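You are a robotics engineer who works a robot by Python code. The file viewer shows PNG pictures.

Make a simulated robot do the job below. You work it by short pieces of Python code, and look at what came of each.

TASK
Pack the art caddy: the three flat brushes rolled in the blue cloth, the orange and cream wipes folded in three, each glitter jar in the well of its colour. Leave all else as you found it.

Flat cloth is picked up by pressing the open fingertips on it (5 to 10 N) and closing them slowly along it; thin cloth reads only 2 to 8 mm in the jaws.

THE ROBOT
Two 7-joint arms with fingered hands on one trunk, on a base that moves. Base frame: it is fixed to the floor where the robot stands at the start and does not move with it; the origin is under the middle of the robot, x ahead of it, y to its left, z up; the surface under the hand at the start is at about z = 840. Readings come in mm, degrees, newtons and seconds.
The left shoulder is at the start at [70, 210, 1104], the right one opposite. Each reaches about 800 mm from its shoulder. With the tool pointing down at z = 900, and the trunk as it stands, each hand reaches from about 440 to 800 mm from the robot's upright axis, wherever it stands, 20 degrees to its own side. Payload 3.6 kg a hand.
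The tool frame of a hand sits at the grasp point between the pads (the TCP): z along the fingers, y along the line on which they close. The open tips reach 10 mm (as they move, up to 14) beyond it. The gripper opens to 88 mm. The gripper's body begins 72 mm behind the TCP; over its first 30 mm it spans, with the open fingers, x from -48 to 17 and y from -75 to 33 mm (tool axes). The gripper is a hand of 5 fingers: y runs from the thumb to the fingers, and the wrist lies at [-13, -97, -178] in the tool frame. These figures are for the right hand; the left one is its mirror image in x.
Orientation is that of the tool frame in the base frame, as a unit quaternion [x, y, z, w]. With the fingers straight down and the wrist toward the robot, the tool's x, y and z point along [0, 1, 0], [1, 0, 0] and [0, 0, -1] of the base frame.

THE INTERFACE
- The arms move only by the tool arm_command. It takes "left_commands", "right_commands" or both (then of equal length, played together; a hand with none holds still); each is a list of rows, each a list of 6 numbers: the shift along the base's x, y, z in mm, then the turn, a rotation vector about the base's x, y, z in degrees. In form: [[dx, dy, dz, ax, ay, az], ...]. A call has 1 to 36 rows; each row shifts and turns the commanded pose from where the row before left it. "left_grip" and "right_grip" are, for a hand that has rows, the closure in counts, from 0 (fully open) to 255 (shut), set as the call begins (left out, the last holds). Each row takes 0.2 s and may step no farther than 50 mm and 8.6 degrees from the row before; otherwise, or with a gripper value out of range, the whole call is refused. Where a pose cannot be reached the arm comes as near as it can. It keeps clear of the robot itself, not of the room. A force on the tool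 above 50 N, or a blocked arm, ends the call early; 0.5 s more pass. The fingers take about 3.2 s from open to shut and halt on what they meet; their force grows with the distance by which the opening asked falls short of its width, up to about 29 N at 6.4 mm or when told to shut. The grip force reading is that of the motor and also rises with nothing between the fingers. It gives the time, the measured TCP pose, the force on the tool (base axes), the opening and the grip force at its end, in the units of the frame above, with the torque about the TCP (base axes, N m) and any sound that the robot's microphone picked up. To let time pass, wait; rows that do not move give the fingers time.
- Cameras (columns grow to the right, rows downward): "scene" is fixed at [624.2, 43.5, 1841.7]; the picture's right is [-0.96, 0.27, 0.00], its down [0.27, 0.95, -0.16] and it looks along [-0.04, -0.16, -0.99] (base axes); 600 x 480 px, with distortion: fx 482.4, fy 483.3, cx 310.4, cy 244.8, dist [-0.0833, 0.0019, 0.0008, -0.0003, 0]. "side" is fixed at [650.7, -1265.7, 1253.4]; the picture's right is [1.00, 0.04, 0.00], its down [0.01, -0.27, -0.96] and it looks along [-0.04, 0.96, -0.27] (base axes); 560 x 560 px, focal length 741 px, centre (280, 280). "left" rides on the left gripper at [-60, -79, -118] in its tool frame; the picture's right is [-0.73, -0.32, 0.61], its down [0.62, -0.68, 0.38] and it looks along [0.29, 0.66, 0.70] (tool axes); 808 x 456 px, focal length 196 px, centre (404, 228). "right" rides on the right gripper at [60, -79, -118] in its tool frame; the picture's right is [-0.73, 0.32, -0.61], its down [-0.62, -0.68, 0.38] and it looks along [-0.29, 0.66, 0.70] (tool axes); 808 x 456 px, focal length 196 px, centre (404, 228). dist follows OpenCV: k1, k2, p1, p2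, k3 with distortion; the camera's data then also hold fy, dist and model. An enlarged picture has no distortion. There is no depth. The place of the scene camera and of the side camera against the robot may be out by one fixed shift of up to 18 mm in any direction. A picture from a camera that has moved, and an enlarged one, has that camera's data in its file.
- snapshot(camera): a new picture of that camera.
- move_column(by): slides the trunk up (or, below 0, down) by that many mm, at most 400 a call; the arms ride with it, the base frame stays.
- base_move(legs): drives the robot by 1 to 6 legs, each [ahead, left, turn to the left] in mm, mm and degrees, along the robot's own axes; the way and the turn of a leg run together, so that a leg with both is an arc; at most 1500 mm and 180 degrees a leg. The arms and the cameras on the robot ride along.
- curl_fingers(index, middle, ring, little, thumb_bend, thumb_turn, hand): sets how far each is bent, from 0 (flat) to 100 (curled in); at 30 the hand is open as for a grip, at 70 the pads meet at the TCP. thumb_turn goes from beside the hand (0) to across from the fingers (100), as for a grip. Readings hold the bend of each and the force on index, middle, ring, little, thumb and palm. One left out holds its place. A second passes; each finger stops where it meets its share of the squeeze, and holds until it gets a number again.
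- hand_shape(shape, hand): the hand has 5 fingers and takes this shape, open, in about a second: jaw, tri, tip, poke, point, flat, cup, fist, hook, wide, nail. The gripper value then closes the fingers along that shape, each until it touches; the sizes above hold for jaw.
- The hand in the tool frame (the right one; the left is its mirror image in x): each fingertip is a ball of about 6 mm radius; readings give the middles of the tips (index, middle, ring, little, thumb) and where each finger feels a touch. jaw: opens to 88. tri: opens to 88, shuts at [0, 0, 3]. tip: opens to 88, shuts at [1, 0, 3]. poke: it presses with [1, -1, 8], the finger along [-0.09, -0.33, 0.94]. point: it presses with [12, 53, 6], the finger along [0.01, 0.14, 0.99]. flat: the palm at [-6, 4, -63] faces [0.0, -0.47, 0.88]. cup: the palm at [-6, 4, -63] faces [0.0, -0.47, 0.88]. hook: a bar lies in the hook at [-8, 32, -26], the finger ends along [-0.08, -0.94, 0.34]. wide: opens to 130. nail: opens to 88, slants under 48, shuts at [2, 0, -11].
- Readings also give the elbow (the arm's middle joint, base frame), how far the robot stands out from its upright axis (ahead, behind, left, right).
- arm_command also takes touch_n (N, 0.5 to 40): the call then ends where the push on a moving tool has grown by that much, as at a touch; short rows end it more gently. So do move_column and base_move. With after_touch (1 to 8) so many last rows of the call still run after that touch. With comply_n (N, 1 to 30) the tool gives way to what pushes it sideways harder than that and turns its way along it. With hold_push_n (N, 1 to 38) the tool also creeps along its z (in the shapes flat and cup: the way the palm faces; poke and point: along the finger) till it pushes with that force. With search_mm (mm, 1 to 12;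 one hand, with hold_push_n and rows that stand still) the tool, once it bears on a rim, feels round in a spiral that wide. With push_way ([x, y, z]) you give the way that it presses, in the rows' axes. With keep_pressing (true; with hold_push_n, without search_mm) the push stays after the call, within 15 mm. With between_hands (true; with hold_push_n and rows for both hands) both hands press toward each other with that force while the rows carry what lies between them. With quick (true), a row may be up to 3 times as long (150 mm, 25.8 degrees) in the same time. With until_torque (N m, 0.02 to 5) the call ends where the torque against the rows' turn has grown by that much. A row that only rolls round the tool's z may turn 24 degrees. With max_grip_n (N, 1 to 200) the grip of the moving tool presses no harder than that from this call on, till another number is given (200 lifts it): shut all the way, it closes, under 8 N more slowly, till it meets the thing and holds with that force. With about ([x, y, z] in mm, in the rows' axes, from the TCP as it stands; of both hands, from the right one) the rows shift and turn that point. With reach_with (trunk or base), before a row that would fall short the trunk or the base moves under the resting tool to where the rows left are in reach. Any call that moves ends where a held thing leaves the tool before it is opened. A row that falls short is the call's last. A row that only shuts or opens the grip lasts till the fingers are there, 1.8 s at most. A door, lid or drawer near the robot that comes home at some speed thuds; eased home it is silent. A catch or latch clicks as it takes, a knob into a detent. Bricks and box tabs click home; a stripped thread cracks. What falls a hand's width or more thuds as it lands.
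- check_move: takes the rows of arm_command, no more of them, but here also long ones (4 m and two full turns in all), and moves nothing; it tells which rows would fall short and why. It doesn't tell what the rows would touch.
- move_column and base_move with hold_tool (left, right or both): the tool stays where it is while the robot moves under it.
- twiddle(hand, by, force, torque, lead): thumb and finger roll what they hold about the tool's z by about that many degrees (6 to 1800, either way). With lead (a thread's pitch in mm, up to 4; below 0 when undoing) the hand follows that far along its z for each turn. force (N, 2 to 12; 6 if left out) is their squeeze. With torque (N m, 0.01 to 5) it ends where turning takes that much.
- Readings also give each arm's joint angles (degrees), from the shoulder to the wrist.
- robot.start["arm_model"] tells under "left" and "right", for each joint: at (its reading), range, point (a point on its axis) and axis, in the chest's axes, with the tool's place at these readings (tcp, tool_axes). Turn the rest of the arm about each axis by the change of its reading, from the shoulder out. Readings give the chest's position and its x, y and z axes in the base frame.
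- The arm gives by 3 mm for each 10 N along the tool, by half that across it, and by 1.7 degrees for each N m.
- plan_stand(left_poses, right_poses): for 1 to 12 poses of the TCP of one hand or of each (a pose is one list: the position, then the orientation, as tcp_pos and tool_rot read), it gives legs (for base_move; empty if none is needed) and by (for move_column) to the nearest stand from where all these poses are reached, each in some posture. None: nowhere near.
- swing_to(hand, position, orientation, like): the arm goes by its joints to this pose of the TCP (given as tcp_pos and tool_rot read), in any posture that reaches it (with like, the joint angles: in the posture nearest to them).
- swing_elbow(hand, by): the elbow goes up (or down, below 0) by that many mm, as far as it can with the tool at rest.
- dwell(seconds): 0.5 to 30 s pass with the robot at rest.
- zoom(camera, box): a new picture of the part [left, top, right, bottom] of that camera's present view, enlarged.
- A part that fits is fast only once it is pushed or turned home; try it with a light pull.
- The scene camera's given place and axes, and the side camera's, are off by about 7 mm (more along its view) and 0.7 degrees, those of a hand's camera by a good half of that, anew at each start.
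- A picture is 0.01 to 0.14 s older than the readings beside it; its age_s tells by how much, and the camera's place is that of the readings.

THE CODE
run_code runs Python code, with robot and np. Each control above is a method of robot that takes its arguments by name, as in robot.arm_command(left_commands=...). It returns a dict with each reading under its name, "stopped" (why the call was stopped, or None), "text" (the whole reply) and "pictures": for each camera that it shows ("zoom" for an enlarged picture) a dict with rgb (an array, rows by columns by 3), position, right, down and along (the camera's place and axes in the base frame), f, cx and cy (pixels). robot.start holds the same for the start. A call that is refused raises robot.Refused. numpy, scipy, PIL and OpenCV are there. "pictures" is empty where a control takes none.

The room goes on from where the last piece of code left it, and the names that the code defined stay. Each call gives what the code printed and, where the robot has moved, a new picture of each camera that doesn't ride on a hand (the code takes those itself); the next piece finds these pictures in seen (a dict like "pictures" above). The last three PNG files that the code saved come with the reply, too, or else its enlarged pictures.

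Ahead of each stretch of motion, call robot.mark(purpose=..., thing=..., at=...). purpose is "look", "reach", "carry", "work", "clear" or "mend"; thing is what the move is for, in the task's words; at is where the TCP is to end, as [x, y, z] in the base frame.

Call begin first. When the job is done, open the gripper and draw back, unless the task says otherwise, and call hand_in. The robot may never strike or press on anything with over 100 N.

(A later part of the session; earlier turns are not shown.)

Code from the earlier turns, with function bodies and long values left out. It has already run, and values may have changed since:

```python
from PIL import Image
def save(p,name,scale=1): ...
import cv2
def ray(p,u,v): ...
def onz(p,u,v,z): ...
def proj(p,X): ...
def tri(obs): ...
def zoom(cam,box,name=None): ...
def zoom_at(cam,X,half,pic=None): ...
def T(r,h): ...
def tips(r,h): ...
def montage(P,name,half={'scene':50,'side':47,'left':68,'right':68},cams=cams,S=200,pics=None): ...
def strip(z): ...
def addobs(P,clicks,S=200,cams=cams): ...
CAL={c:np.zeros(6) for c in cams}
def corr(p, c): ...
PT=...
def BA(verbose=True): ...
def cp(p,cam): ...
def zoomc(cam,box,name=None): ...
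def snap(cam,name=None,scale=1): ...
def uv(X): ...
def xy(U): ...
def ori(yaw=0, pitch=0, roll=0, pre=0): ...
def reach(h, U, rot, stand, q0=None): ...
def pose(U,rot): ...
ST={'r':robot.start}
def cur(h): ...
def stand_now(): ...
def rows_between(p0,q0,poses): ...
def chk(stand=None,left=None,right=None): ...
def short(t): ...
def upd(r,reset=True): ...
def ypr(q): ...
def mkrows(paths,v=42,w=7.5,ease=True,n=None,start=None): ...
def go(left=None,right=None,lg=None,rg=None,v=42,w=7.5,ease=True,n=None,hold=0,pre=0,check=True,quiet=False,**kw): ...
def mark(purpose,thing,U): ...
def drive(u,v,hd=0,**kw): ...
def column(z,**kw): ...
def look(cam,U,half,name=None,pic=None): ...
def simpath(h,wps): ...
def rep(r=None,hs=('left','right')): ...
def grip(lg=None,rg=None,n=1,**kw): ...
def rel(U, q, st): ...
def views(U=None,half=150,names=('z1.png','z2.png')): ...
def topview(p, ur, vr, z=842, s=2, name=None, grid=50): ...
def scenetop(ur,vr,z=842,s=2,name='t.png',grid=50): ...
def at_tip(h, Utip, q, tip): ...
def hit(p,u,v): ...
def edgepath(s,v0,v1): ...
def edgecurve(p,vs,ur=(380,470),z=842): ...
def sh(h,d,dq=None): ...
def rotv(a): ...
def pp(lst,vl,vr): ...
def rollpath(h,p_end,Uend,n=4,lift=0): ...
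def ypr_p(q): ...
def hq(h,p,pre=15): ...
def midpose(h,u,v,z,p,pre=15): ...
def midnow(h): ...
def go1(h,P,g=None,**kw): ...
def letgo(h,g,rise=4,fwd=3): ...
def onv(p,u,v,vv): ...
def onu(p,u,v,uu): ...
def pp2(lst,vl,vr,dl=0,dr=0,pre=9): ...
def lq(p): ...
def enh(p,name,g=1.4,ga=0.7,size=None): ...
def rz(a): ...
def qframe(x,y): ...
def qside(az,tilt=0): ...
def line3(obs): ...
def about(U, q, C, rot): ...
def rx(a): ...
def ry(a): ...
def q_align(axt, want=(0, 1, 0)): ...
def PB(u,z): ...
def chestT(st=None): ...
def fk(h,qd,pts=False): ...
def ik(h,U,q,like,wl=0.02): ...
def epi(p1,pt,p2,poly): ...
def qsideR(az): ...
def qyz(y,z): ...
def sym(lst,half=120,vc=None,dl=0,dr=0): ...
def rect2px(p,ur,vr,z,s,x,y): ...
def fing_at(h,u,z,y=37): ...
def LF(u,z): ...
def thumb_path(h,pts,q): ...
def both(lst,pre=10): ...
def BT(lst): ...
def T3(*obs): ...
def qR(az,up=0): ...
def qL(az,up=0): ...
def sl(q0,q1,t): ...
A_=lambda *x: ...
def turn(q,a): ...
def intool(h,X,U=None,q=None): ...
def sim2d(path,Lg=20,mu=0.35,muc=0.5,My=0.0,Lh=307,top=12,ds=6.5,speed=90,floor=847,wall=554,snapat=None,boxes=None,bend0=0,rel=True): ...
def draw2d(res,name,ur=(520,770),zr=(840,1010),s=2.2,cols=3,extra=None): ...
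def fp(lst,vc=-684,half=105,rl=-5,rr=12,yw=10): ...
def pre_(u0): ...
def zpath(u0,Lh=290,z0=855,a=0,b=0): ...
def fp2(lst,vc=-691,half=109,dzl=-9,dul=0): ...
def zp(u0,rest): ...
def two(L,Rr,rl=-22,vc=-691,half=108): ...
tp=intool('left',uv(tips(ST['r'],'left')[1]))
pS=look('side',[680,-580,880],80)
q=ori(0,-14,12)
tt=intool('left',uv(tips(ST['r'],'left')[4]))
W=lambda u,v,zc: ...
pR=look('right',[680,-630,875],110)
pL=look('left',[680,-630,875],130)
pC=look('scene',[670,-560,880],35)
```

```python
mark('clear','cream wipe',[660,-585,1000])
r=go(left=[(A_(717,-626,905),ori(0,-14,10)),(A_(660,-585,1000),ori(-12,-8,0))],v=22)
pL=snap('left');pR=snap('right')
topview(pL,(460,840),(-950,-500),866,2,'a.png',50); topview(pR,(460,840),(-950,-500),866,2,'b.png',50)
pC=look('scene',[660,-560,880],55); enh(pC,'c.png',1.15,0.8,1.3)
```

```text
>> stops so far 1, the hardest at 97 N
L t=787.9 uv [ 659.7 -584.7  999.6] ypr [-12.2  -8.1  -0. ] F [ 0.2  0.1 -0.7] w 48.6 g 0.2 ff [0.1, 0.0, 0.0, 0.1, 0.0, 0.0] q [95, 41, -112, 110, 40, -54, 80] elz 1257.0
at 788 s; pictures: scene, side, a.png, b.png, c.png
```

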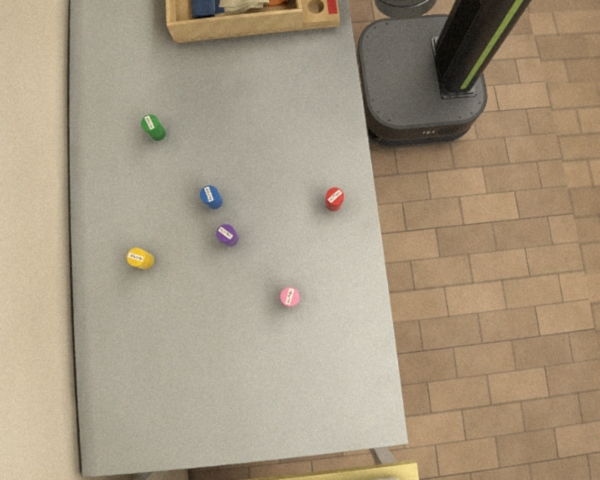

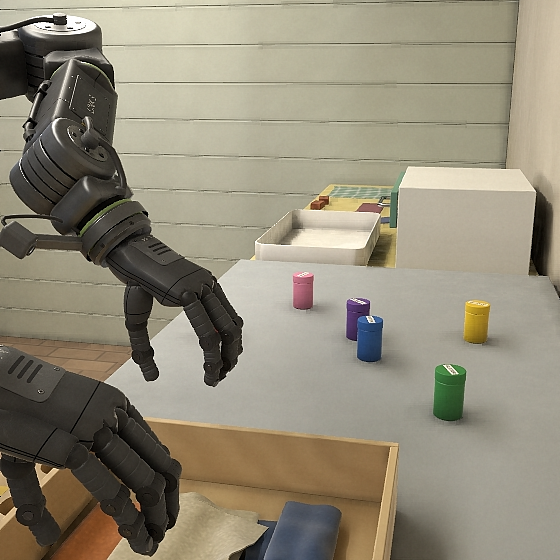

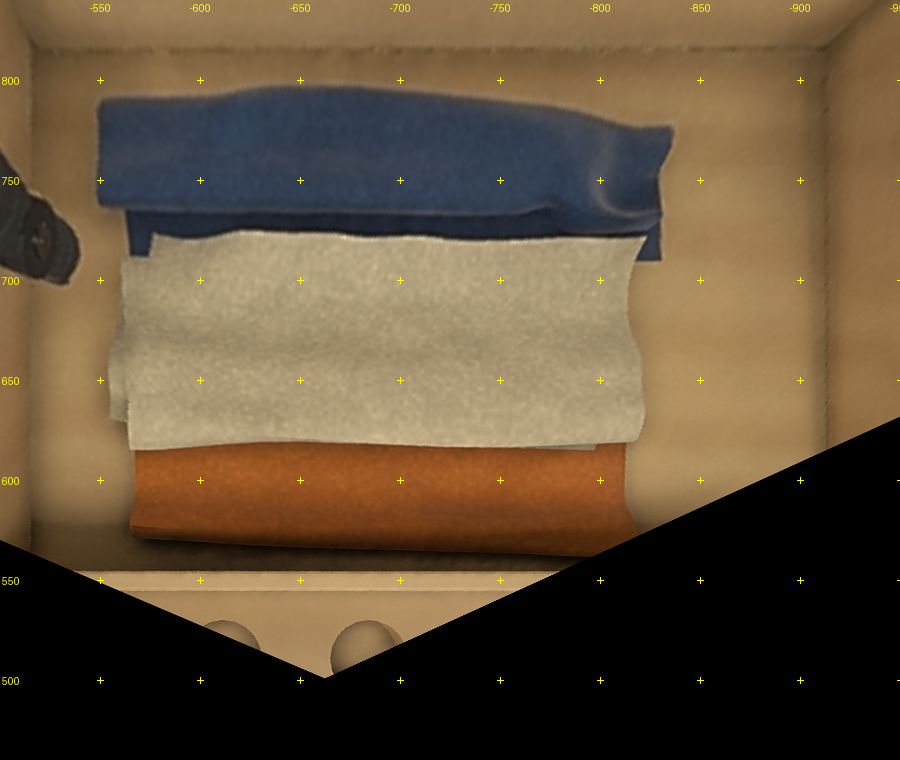

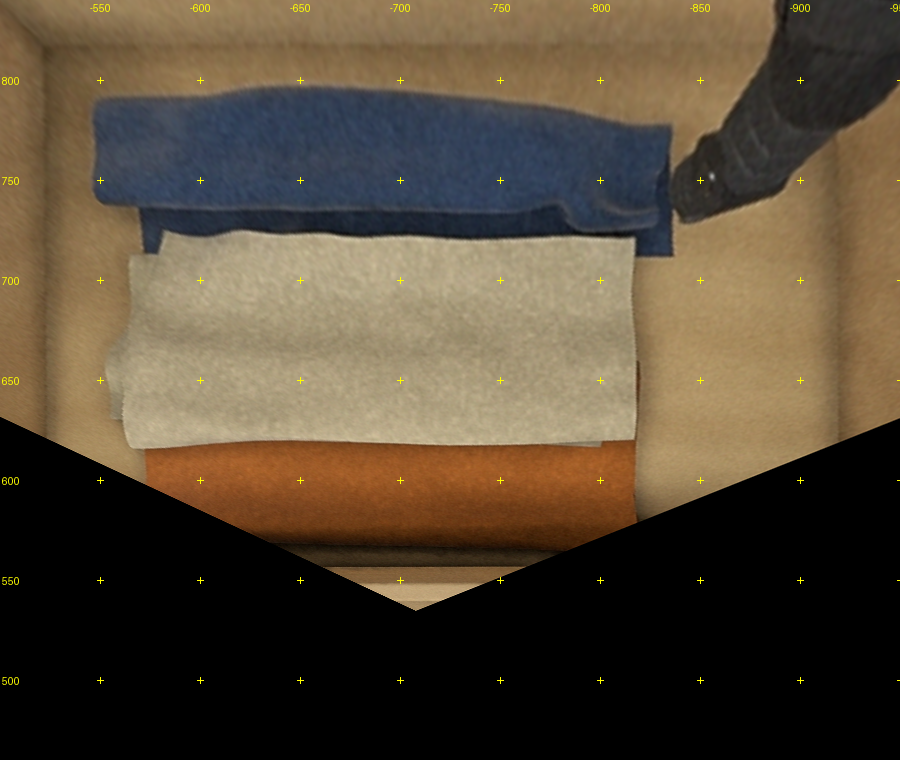

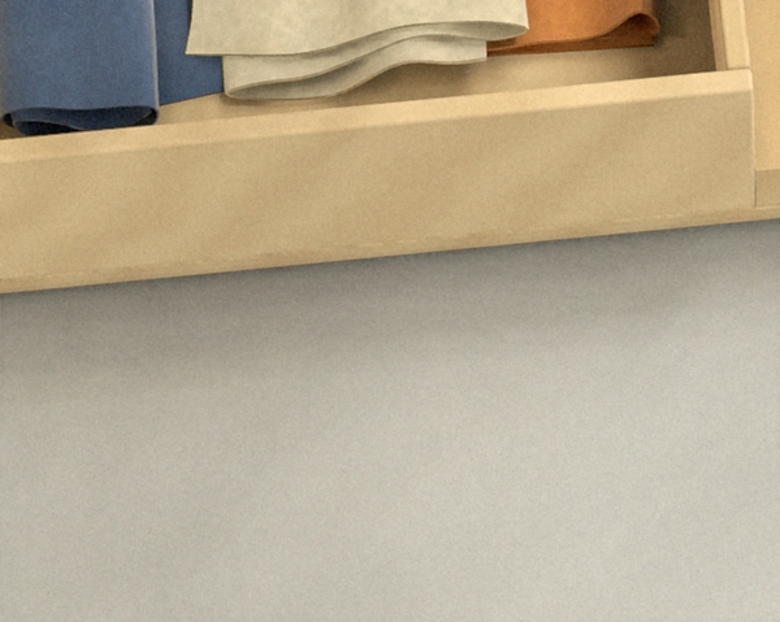

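```python
print({k:np.round(v,1) for k,v in PT.items()})
pS=look('side',[888,-281,872],40); enh(pS,'a.png',1.0,1.0,1.2)
pC=scenetop((480,980),(-320,140),z=902,s=2.2,name='b.png')
```

```text
{'green': array([ 823.9, -434.2,  902. ]), 'blue': array([ 741.2, -250.6,  902.2]), 'purple': array([ 730. , -163.9,  901.7]), 'red': array([ 500.7, -175.2,  901.9]), 'pink': array([642.4,  -9.2, 901.9]), 'yellow': array([ 912.6, -167.5,  901.8]), 'bNL': array([ 436. , -231.1,  842.5]), 'bNR': array([ 387.2, -496.6,  842.6]), 'bFL': array([ 731.1, -287.3,  842.4]), 'bFR': array([ 682. , -553.2,  842.5]), 'tNL': array([499. , 334.4, 840.1]), 'tFL': array([1143.9,  220.2,  840.3]), 'Li': array([ 624. ,   87.7, 1030.6]), 'Lm': array([ 625.1,  102.1, 1029.5]), 'Lt': array([ 524.6,   93.4, 1031.6]), 'Ri': array([ 484.9, -361.5, 1069.6]), 'Rm': array([ 484.7, -375.7, 1069.9]), 'Rt': array([ 385. , -366. , 1071.4])}
at 788 s; pictures: a.png, b.png
```

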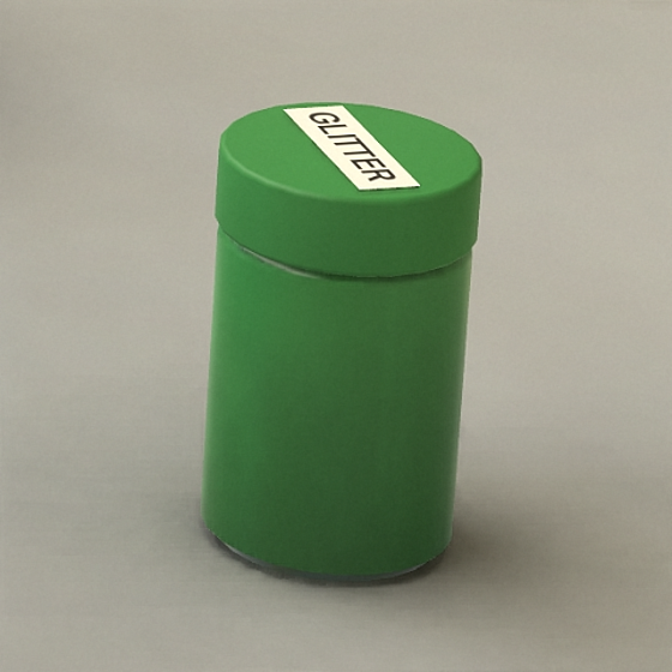

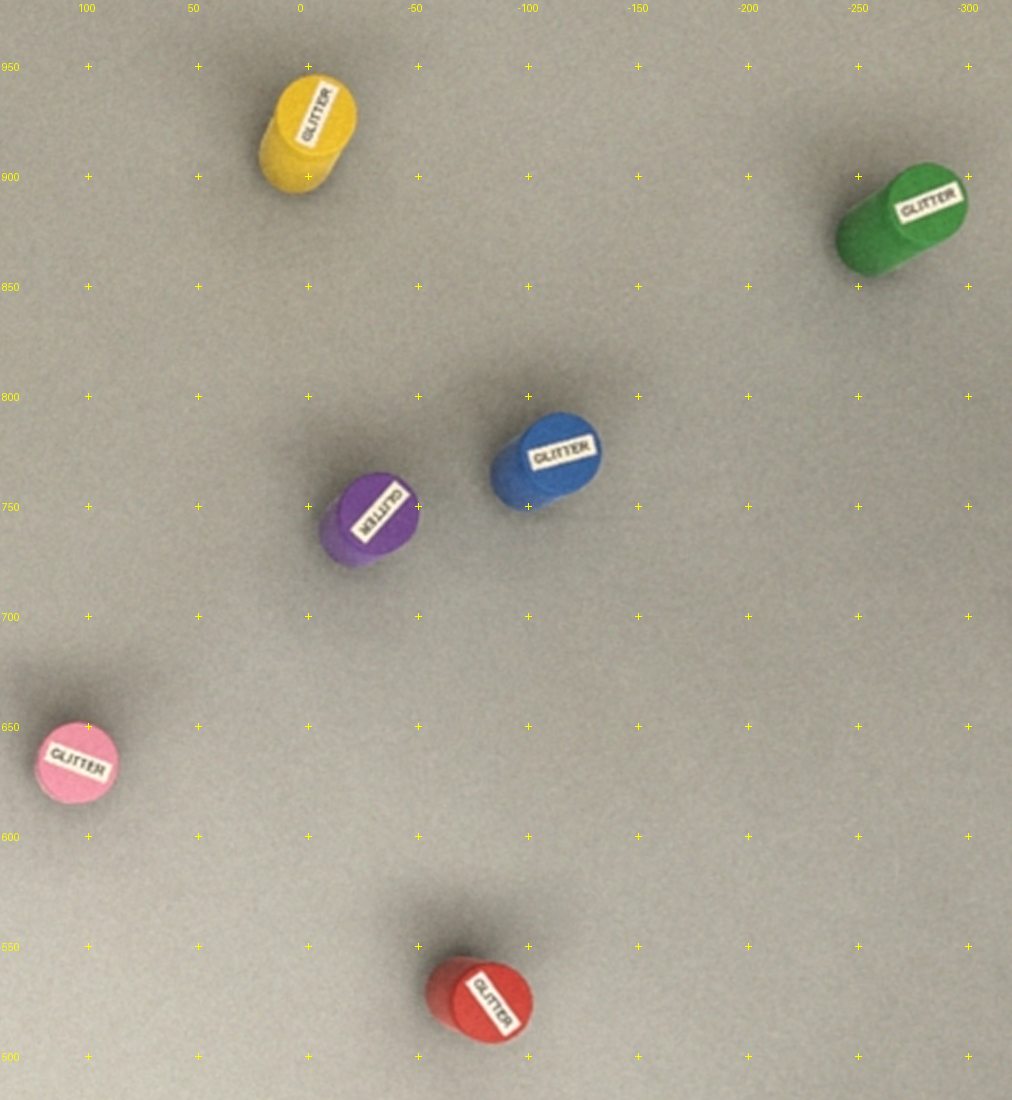

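```python
JAR={k:uv(PT[k]) for k in ('green','blue','purple','red','pink','yellow')}
WELL=dict(red=-541,yellow=-613.6,green=-687,blue=-759,purple=-831,pink=-903)
def qj(h,yaw,lean=15):
    # lean: top of the hand toward the index side
    return ori(yaw,0,lean if h=='left' else -lean)
print(uv(qj('right',90).apply([1,0,0])),uv(qj('right',90).apply([0,0,1])),uv(qj('left',-90).apply([-1,0,0])))
for lean in (0,15):
  for st in ((235,-150,0,1245),(235,-150,0,1180)):
    for yl,yr in ((-20,20),(-45,45)):
      print(lean,st,yl,short(chk(st,left=[(JAR['yellow']*[1,1,0]+[0,0,960],qj('left',yl,lean)),(JAR['yellow']*[1,1,0]+[0,0,898],qj('left',yl,lean))],right=[(JAR['green']*[1,1,0]+[0,0,960],qj('right',yr,lean)),(JAR['green']*[1,1,0]+[0,0,898],qj('right',yr,lean))]))[:200])
for st in ((70,-650,0,1245),(20,-650,0,1245)):
  for lean in (0,15):
    for y in (70,90):
      print(st,lean,y,short(chk(st,left=[(A_(510,-613,970),qj('left',-y,lean)),(A_(510,-613,905),qj('left',-y,lean))],right=[(A_(560,-850,990),qj('right',y,lean)),(A_(560,-850,990),qj('right',y,lean))]))[:200])
```

```text
[-1.   0.  -0.3] [ 0.3 -0.  -1. ] [-1.  -0.  -0.3]
0 (235, -150, 0, 1245) -20 every row is in reach
0 (235, -150, 0, 1245) -45 every row is in reach
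0 (235, -150, 0, 1180) -20 every row is in reach
0 (235, -150, 0, 1180) -45 every row is in reach
15 (235, -150, 0, 1245) -20 every row is in reach
15 (235, -150, 0, 1245) -45 every row is in reach
15 (235, -150, 0, 1180) -20 every row is in reach
15 (235, -150, 0, 1180) -45 every row is in reach
(70, -650, 0, 1245) 0 70 every row is in reach
(70, -650, 0, 1245) 0 90 every row is in reach
(70, -650, 0, 1245) 15 70 every row is in reach
(70, -650, 0, 1245) 15 90 every row is in reach
(20, -650, 0, 1245) 0 70 every row is in reach
(20, -650, 0, 1245) 0 90 every row is in reach
(20, -650, 0, 1245) 15 70 every row is in reach
(20, -650, 0, 1245) 15 90 every row is in reach
at 788 s; pictures: scene, side
```

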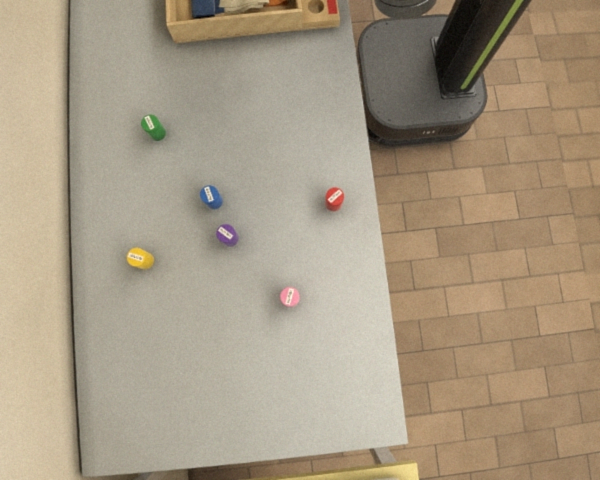

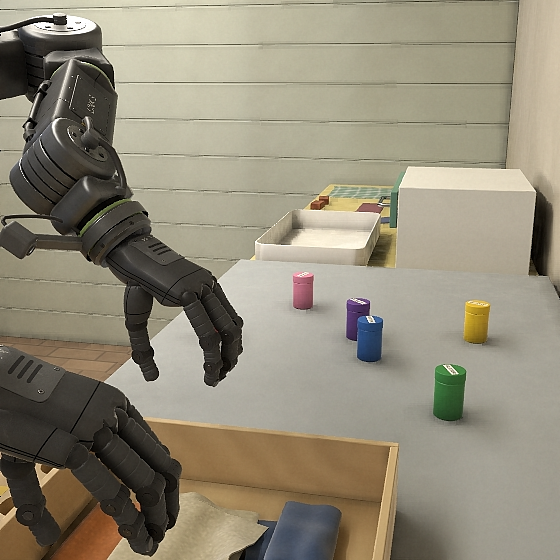

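```python
mark('reach','yellow and green glitter jars',[928,-3,960])
upd(robot.hand_shape(shape='tri',hand='left')); upd(robot.hand_shape(shape='tri',hand='right'))
for h in('left','right'): print(h,[intool(h,uv(t)).round(1).tolist() for t in tips(ST['r'],h)])
r=drive(228,-150)
```

```text
left [[-7.6, 48.9, 1.8], [6.9, 50.4, 2.4], [21.0, -6.1, -45.7], [31.2, -7.5, -52.2], [-0.3, -49.9, 1.3]]
right [[8.0, 48.8, 3.2], [-7.3, 49.4, 3.1], [-20.5, -5.5, -42.7], [-30.8, -7.9, -46.5], [-0.0, -49.3, 1.0]]
stand [ 230.  -151.7   -0.3 1245.1]
  >> stops so far 1, the hardest at 97 N
L t=793.1 uv [ 791.8  -49.3 1000.4] ypr [-12.4  -8.    0. ] F [ 0.3 -0.1 -0.6] w 88.1 g 0.1 ff [0.0, 0.1, 0.0, 0.1, 0.0, 0.0] q [95, 41, -112, 110, 40, -54, 80] elz 1258.0
R t=793.1 uv [ 820.7 -264.6  999.6] ypr [  9.6 -10.2   4. ] F [ 0.5 -0.1 -0.3] w 87.0 g 0.0 ff [0.1, 0.0, 0.0, 0.0, 0.1, 0.1] q [77, 43, -89, 104, 38, -56, 68] elz 1191.0
at 793 s; pictures: scene, side
```

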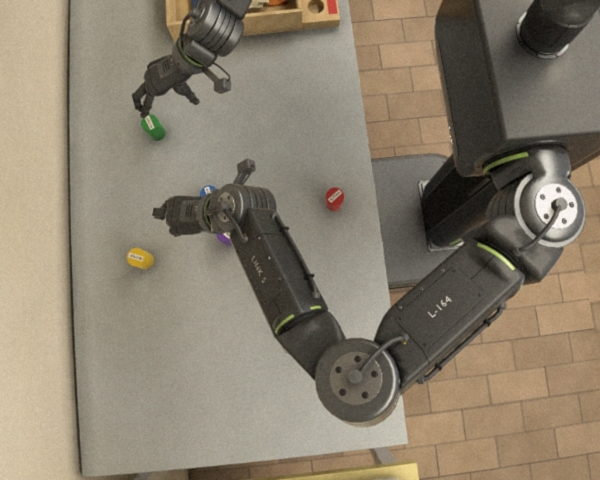

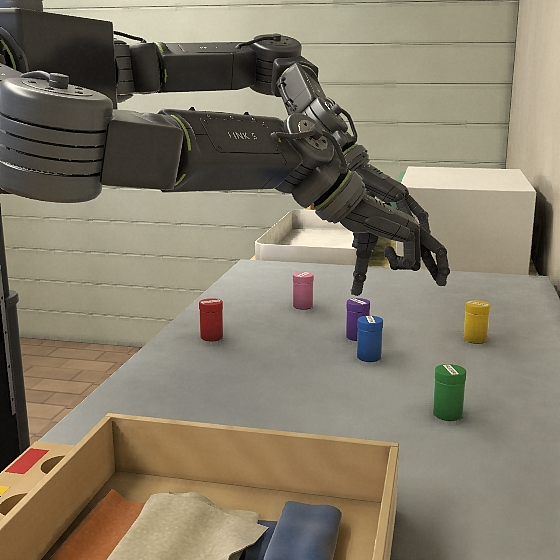

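```python
print(JAR, WELL)
rep()
```

```text
{'green': array([ 887.8, -281.4,  902. ]), 'blue': array([ 773.9, -115.4,  902.2]), 'purple': array([747.4, -32. , 901.7]), 'red': array([523.8, -83.7, 901.9]), 'pink': array([633.9, 104.7, 901.9]), 'yellow': array([927.9,  -3.2, 901.8])} {'red': -541, 'yellow': -613.6, 'green': -687, 'blue': -759, 'purple': -831, 'pink': -903}
L t=793.1 uv [ 791.8  -49.3 1000.4] ypr [-12.4  -8.    0. ] F [ 0.3 -0.1 -0.6] w 88.1 g 0.1 ff [0.0, 0.1, 0.0, 0.1, 0.0, 0.0] q [95, 41, -112, 110, 40, -54, 80] elz 1258.0
R t=793.1 uv [ 820.7 -264.6  999.6] ypr [  9.6 -10.2   4. ] F [ 0.5 -0.1 -0.3] w 87.0 g 0.0 ff [0.1, 0.0, 0.0, 0.0, 0.1, 0.1] q [77, 43, -89, 104, 38, -56, 68] elz 1191.0
at 793 s; pictures: none, as the robot has not moved
```

```python
pS=snap('scene'); pL=snap('left'); pR=snap('right')
enh(pS,'s.png',1.1,0.8,2); enh(pL,'l.png',1.2,0.8,1.6); enh(pR,'r.png',1.2,0.8,1.6)
print(CAL)
```

```text
{'scene': array([ 6.1,  6.1,  5.6, -0.3,  0.2,  0.4]), 'side': array([ 3.1,  7.4,  0.5, -0.1, -0.2, -0. ]), 'left': array([ 1.5, -2.3, -0.2,  0. ,  0.1, -0.2]), 'right': array([-2.6, -0.4, -1. ,  0.1, -0.2,  0.3])}
at 793 s; pictures: s.png, l.png, r.png
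```

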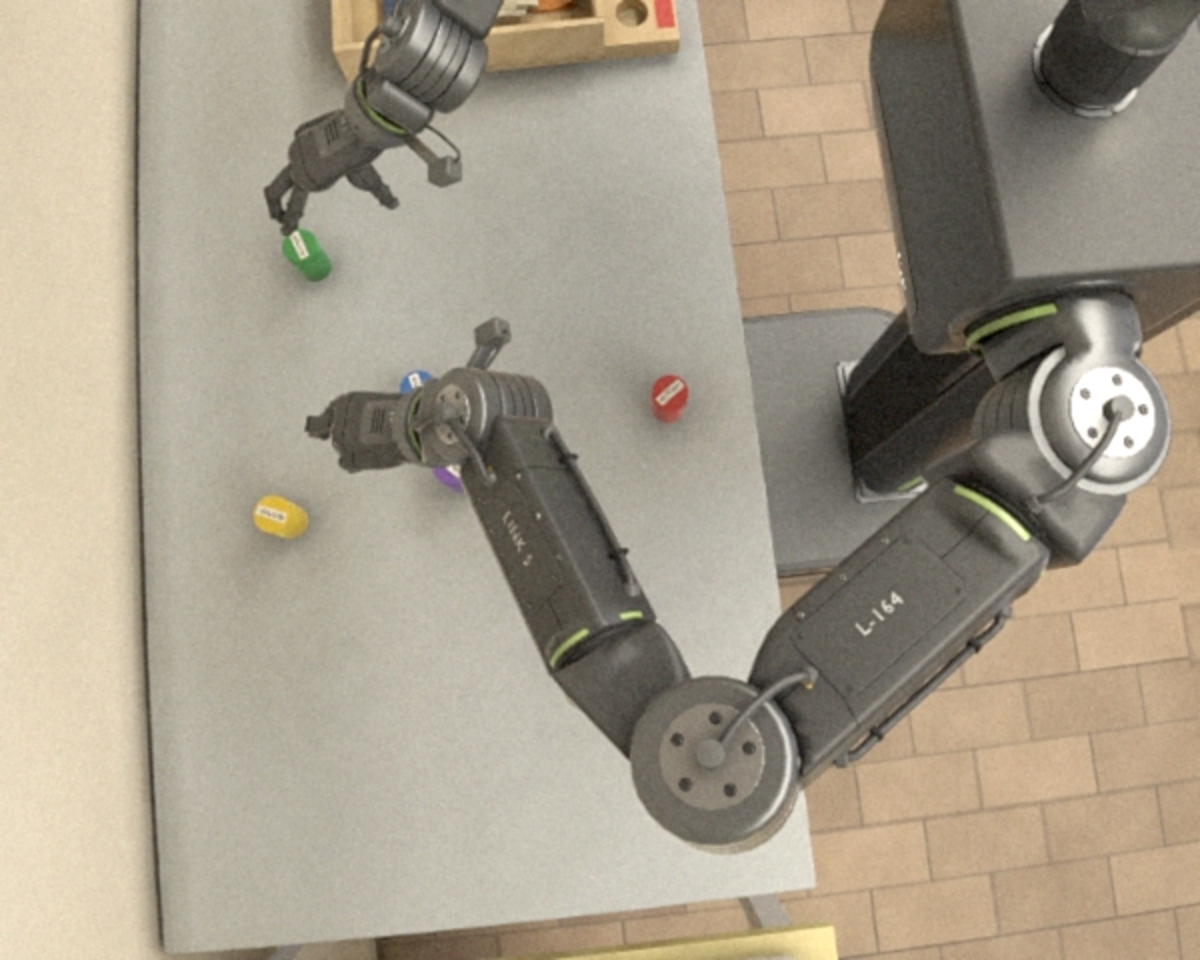

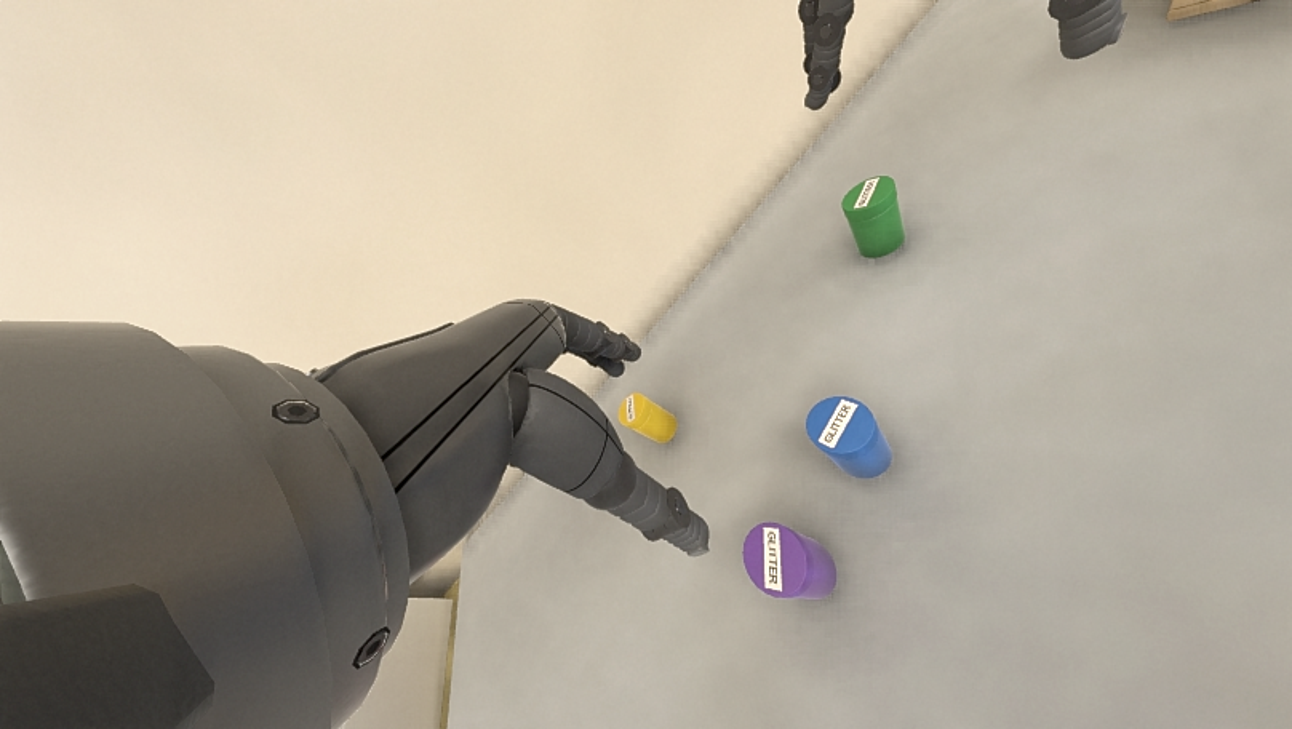

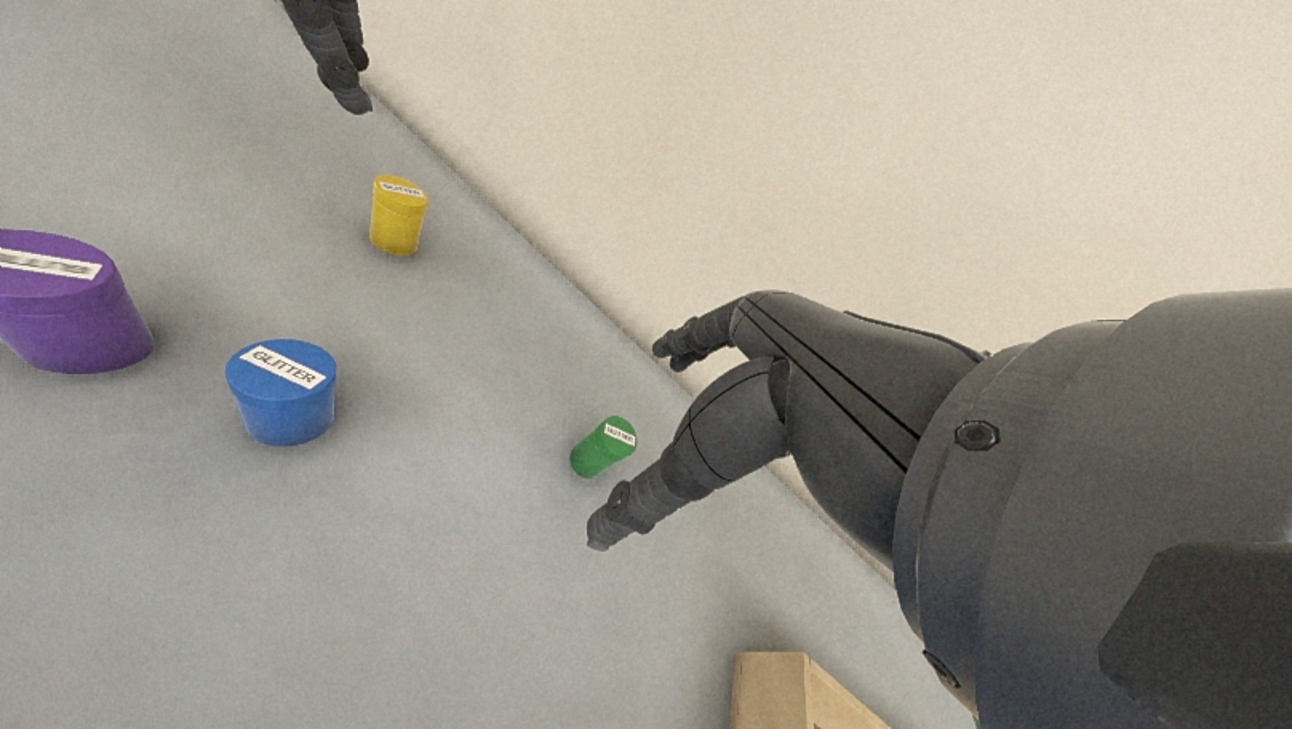

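```python
from scipy.optimize import least_squares
from scipy.spatial import ConvexHull
HUE={'yellow':(18,34),'green':(50,85),'blue':(98,115),'purple':(122,148),'red':(172,186),'pink':(155,178)}
def jmask(p,col,smin=95):
    hsv=cv2.cvtColor(cv2.GaussianBlur(p['rgb'],(0,0),1.0),cv2.COLOR_RGB2HSV).astype(int)
    lo,hi=HUE[col]; h=hsv[...,0].copy()
    if hi>180: h[h<20]+=180
    return ((h>=lo)&(h<=hi)&(hsv[...,1]>smin)&(hsv[...,2]>40)).astype(np.uint8)
def jarpts(top,ax=(0,0,1),rc=18.25,rb=17.65,hc=12,H=61):
    ax=np.array(ax,float); ax/=np.linalg.norm(ax); e1=np.cross(ax,[0,1,0]); e1/=np.linalg.norm(e1); e2=np.cross(ax,e1)
    a=np.linspace(0,2*np.pi,72,endpoint=False); c=np.outer(np.cos(a),e1)+np.outer(np.sin(a),e2); top=np.array(top,float)
    return [top+rc*c, top-hc*ax+rc*c, top-hc*ax+rb*c, top-H*ax+rb*c]
def sdist(P,poly):
    hu=ConvexHull(poly); return (P@hu.equations[:,:2].T+hu.equations[:,2]).max(1)
def jarsd(p,P,top,ax):
    rg=[proj(p,xy(x)).T for x in jarpts(top,ax)]
    return np.minimum(sdist(P,np.vstack(rg[:2])),sdist(P,np.vstack(rg[2:])))
def jaredge(p,col,U,smin=95):
    m=jmask(p,col,smin); n,lab,st,ce=cv2.connectedComponentsWithStats(m)
    rg=np.vstack([proj(p,xy(x)).T for x in jarpts(U)]); hull=cv2.convexHull(rg.astype(np.int32)); z=np.zeros_like(m); cv2.fillConvexPoly(z,hull,1)
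    keep=[i for i in range(1,n) if st[i,4]>30 and (z[lab==i].mean()>0.3)]
    m=np.isin(lab,keep).astype(np.uint8)
    cs,_=cv2.findContours(m,cv2.RETR_EXTERNAL,cv2.CHAIN_APPROX_NONE); P=np.vstack([c[:,0] for c in cs]).astype(float)
    hu=ConvexHull(P); d=(P@hu.equations[:,:2].T+hu.equations[:,2]).max(1); P=P[d>-2.5]
    H,W=m.shape; P=P[(P[:,0]>2)&(P[:,0]<W-3)&(P[:,1]>2)&(P[:,1]<H-3)]
    return P[::max(1,len(P)//250)]
def jarfit(ps,col,U0,free='uv',ax0=(0,0,1),name=None,smin=95):
    E=[jaredge(p,col,U0,smin) for p in ps]; ax0=np.array(ax0,float)
    def par(x):
        U=np.array(U0,float); ax=ax0.copy(); U[:2]+=x[:2]; k=2
        if 'z' in free: U[2]+=x[k]; k+=1
        if 't' in free: ax[:2]+=x[k:k+2]/60
        return U,ax
    def f(x):
        U,ax=par(x); return np.concatenate([jarsd(p,P,U,ax)*np.linalg.norm(uv(p['position'])-U)/p['f'] for p,P in zip(ps,E)])
    n=2+('z' in free)+2*('t' in free)
    s=least_squares(f,np.zeros(n),loss='cauchy',f_scale=0.5,diff_step=None,x_scale=1.0); U,ax=par(s.x); r=f(s.x)
    if name:
        ims=[]
        for p,P in zip(ps,E):
            im=p['rgb'].copy()
            for x in jarpts(U,ax): cv2.polylines(im,[proj(p,xy(x)).T.round().astype(np.int32)],True,(255,255,255),1)
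            for q in P: cv2.circle(im,(int(q[0]),int(q[1])),1,(0,0,0),-1)
            ims.append(cv2.resize(im,(int(im.shape[1]*450/im.shape[0]),450)))
        Image.fromarray(np.hstack(ims)).save(name)
    return np.round(U,1),np.round(np.degrees(ax[:2]/ax[2]),1),round(float(np.median(np.abs(r))),2),round(float(np.median(r)),2)
for col in('yellow','green'):
    c=JAR[col]-[0,0,30]; a=look('left',c,70); b=look('right',c,70)
    print(col,JAR[col],'L',jarfit([a],col,JAR[col]),'R',jarfit([b],col,JAR[col]),'both',jarfit([a,b],col,JAR[col],'uvz',name=col+'.png'))
```

```text
yellow [927.9  -3.2 901.8] L (array([929.1,  -5.2, 901.8]), array([0., 0.]), 0.34, 0.03) R (array([928.6,  -4.8, 901.8]), array([0., 0.]), 0.23, -0.04) both (array([927.9,  -5.6, 902.4]), array([0., 0.]), 0.25, -0.07)
green [ 887.8 -281.4  902. ] L (array([ 886.9, -281.7,  902. ]), array([0., 0.]), 1.06, -1.06) R (array([ 887.4, -282. ,  902. ]), array([0., 0.]), 1.09, -1.09) both (array([ 888.2, -282.8,  900.9]), array([0., 0.]), 1.01, -1.01)
at 793 s; pictures: yellow.png, green.png
```

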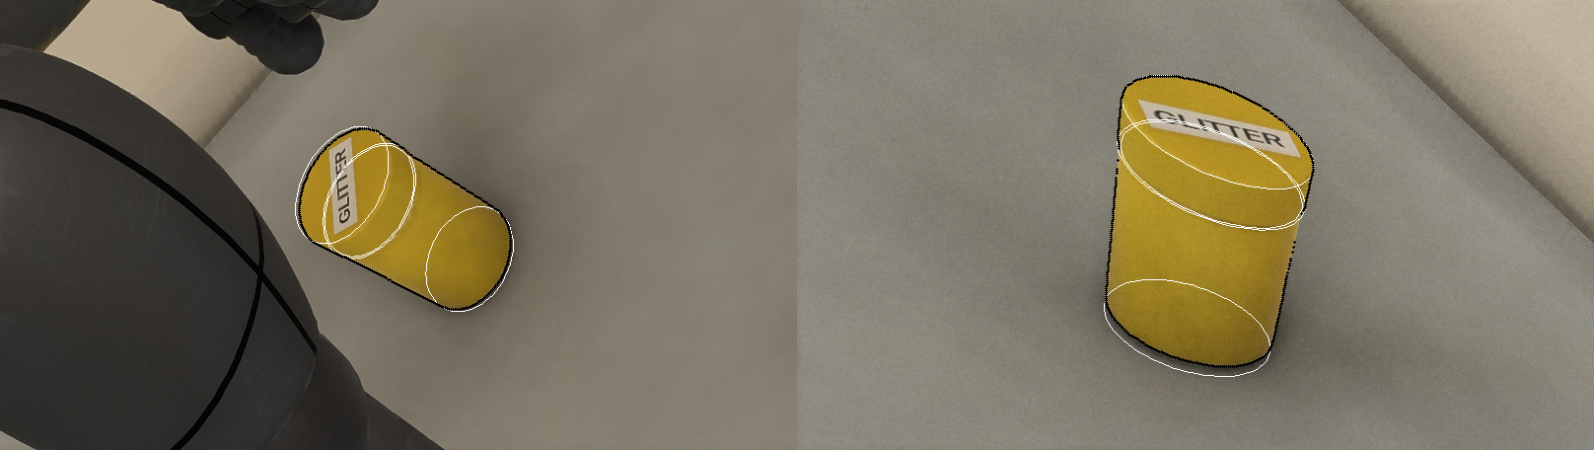

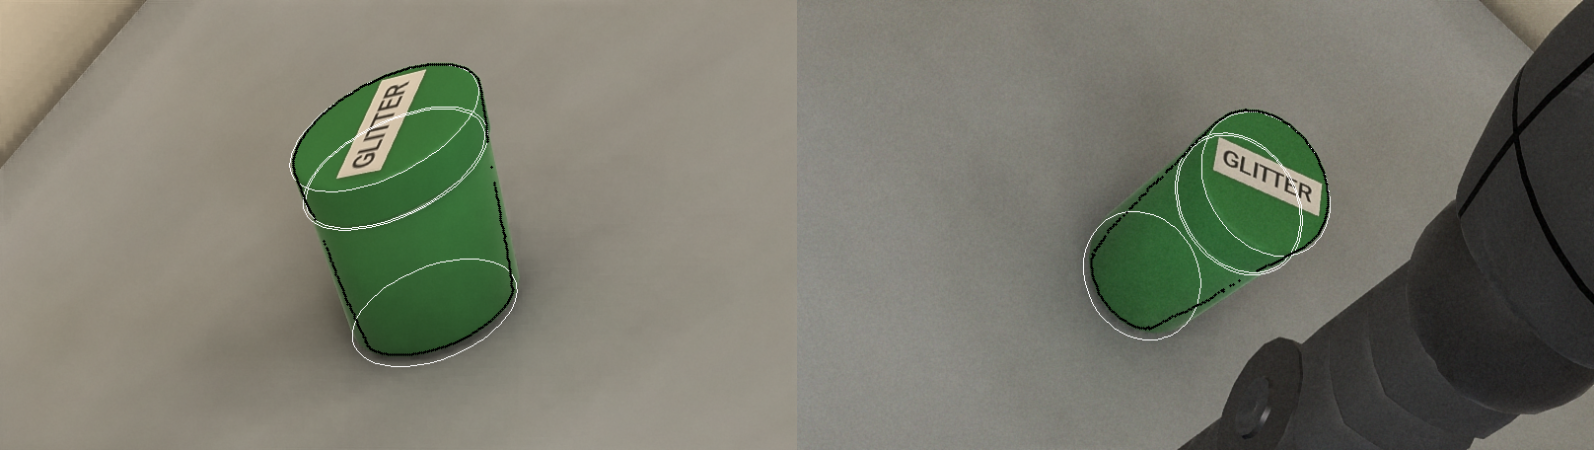

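```python
JAR['yellow']=np.array([928.5,-5,902.]); JAR['green']=np.array([887.5,-282,902.])
qa=ori(-30); qb=ori(30)
robot.mark(purpose='reach',thing='yellow and green glitter jars',at=[float(round(x,1)) for x in xy(JAR['yellow']+[0,0,-1])])
Y=JAR['yellow'];G=JAR['green']
r=go(left=[(Y+[-8,-3,48],qa),(Y+[0,0,22],qa),(Y+[0,0,-1],qa)],right=[(G+[-4,1,48],qb),(G+[0,0,22],qb),(G+[0,0,-1],qb)],lg=87,rg=87,v=26,w=5)
for h in('left','right'): print(h,np.round(ST['r'][h+'_fingertips'],1).tolist())
a=look('left',Y-[0,0,25],110);b=look('right',G-[0,0,25],110)
print(jarfit([a],'yellow',Y,name='a.png',smin=80),jarfit([b],'green',G,name='b.png',smin=60))
```

```text
>> stops so far 1, the hardest at 97 N
L t=796.1 uv [928.8  -4.9 900.8] ypr [-29.7   0.1   0. ] F [ 0.2  0.3 -0.2] w 59.2 g 0.0 ff [0.1, 0.0, 0.1, 0.0, 0.0, 0.0] q [79, 22, -104, 46, 100, -33, -8] elz 1180.0
R t=796.1 uv [ 888.3 -280.6  900.6] ypr [30.2  0.   0. ] F [ 0.3 -0.1  0.4] w 58.5 g 0.1 ff [0.1, 0.0, 0.0, 0.0, 0.0, 0.0] q [74, 29, -94, 65, 75, -37, 12] elz 1167.0
left [[-6.7, 34.0, 4.0], [7.5, 34.8, 3.3], [21.0, -6.1, -45.7], [31.2, -7.5, -52.2], [0.3, -36.1, 2.4]]
right [[6.7, 34.9, 2.6], [-7.4, 36.0, 2.5], [-20.5, -6.3, -46.0], [-29.6, -6.4, -52.2], [0.6, -35.1, 3.3]]
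(array([927.7,  -4.9, 902. ]), array([0., 0.]), 0.17, -0.12) (array([ 889.3, -281.2,  902. ]), array([0., 0.]), 0.27, -0.26)
at 796 s; pictures: scene, side, a.png, b.png
```

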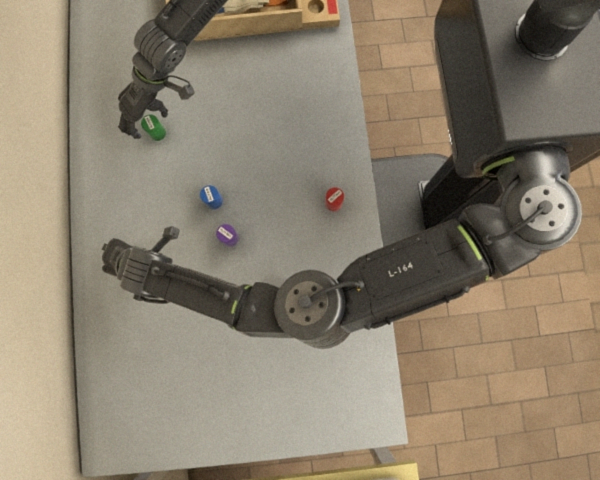

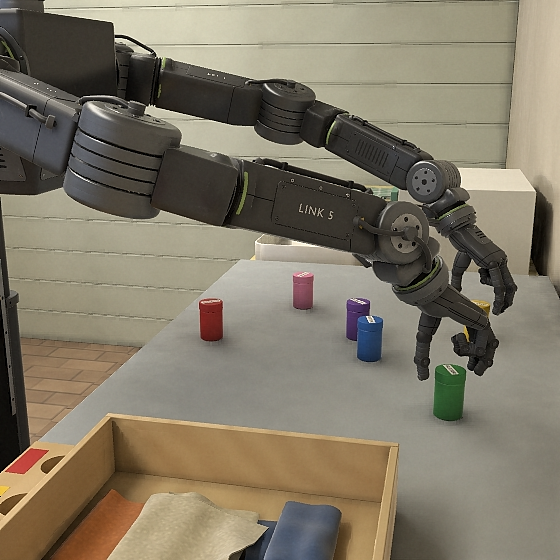

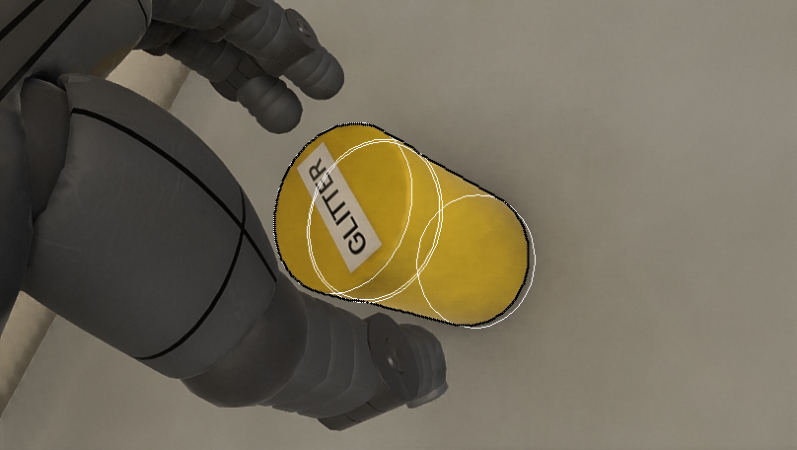

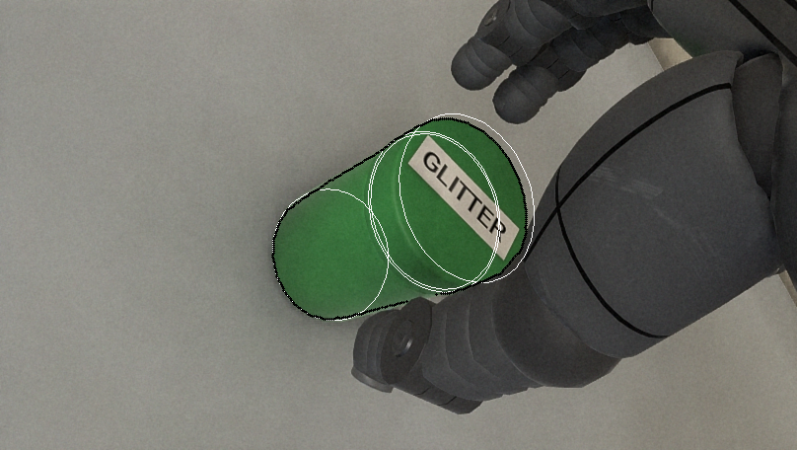

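```python
r=go(left=[(Y+[0,0,-5],qa)],right=[(G+[0.3,0,-5],qb)],lg=255,rg=255,n=1,hold=7,max_grip_n=12)
for h in('left','right'): print(h,np.round(ST['r'][h+'_fingertips'],1).tolist())
print(r['text'])
a=look('left',Y-[0,0,25],110);b=look('right',G-[0,0,25],110)
print(jarfit([a],'yellow',Y,name='a.png',smin=80),jarfit([b],'green',G,name='b.png',smin=60))
c=look('side',G-[0,0,10],60,name='c.png')
```

```text
>> left_mean force [0.06, -0.02, -0.07]
  >> left_touch [[-5.8, 14.6, 2.5], [5.8, 14.5, 3.1], None, None, [-0.9, -20.8, 3.4]]
  >> right_mean force [0.02, -0.25, 0.37]
  >> right_touch [[5.6, 15.7, 2.9], [-6.7, 16.6, 2.8], None, None, [0.1, -20.1, 2.1]]
  >> stops so far 1, the hardest at 97 N
L t=798.4 uv [929.2  -4.3 896.3] ypr [-29.7   0.1   0. ] F [-0.  -0.3  0. ] w 29.6 g 10.0 ff [3.8, 4.5, 0.0, 0.1, 8.1, 0.0] q [78, 21, -104, 45, 100, -33, -9] elz 1177.0
R t=798.4 uv [ 889.  -280.8  896.5] ypr [30.2  0.   0. ] F [ 0.2 -0.3  0.4] w 29.2 g 12.1 ff [5.3, 5.9, 0.0, 0.0, 11.3, 0.0] q [74, 29, -94, 64, 75, -36, 11] elz 1165.0
left [[-6.1, 18.7, 2.8], [7.1, 18.8, 3.1], [20.7, -6.1, -51.0], [29.9, -5.9, -56.2], [-0.6, -24.6, 3.2]]
right [[6.9, 18.0, 3.1], [-8.2, 18.1, 3.1], [-21.5, -6.8, -51.2], [-29.8, -6.6, -55.7], [0.2, -24.3, 2.3]]
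time_s: 798.4
left_tcp_pos: [913.7, -168.8, 896.3]
left_tool_rot: [0.906, 0.423, 0.0, -0.001]
left_contact_force: [-0.1, -0.3, 0.0]
left_mean force: [0.06, -0.02, -0.07]
left_wrist_torque: [0.01, -0.01, 0.02]
left_gripper_width: 29.6
left_grasp_force: 10.0
left_shape: tri
left_bend: [58.0, 58.0, 99.0, 100.0, 55.0, 100.0]
left_finger forces: [3.8, 4.5, 0.0, 0.1, 8.1, 0.0]
left_fingertips: [[-6.1, 18.7, 2.8], [7.1, 18.8, 3.1], [20.7, -6.1, -51.0], [29.9, -5.9, -56.2], [-0.6, -24.6, 3.2]]
left_touch: [[-5.8, 14.6, 2.5], [5.8, 14.5, 3.1], -, -, [-0.9, -20.8, 3.4]]
left_joint angles: [78.2, 21.3, -103.7, 45.4, 100.1, -32.6, -8.6]
left_elbow: [603.0, 37.0, 1177.0]
right_tcp_pos: [825.2, -433.8, 896.5]
right_tool_rot: [0.574, 0.819, 0.0, 0.0]
right_contact_force: [0.2, -0.3, 0.4]
right_mean force: [0.02, -0.25, 0.37]
right_wrist_torque: [0.02, 0.04, 0.06]
right_gripper_width: 29.2
right_grasp_force: 12.1
right_shape: tri
right_bend: [59.0, 58.0, 99.0, 100.0, 55.0, 100.0]
right_finger forces: [5.3, 5.9, 0.0, 0.0, 11.3, 0.0]
right_fingertips: [[6.9, 18.0, 3.1], [-8.2, 18.1, 3.1], [-21.5, -6.8, -51.2], [-29.8, -6.6, -55.7], [0.2, -24.3, 2.3]]
right_touch: [[5.6, 15.7, 2.9], [-6.7, 16.6, 2.8], -, -, [0.1, -20.1, 2.1]]
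right_joint angles: [74.1, 28.6, -94.4, 64.2, 75.0, -36.5, 11.3]
right_elbow: [473.0, -577.0, 1165.0]
left joints allow a turn about the tool's z of: [0.0, 0.0]
right joints allow a turn about the tool's z of: [100.0, -40.0]
trunk travel left (down, up): [-781.0, 159.0]
robot x, y, heading: [199.6, -189.8, -10.5]
stands out: [750.0, 270.0, 360.0, 400.0]
chest position: [201.9, -190.3, 1244.2]
chest axes: [[0.9836, -0.1804, -0.004], [0.1804, 0.9836, 0.0001], [0.0039, -0.0008, 1.0]]
stops so far: 1, the hardest at 97 N
(array([926.3,  -4.1, 902. ]), array([0., 0.]), 0.41, -0.31) (array([ 888.7, -282.4,  902. ]), array([0., 0.]), 0.41, -0.26)
at 798 s; pictures: scene, side, a.png, b.png, c.png
```

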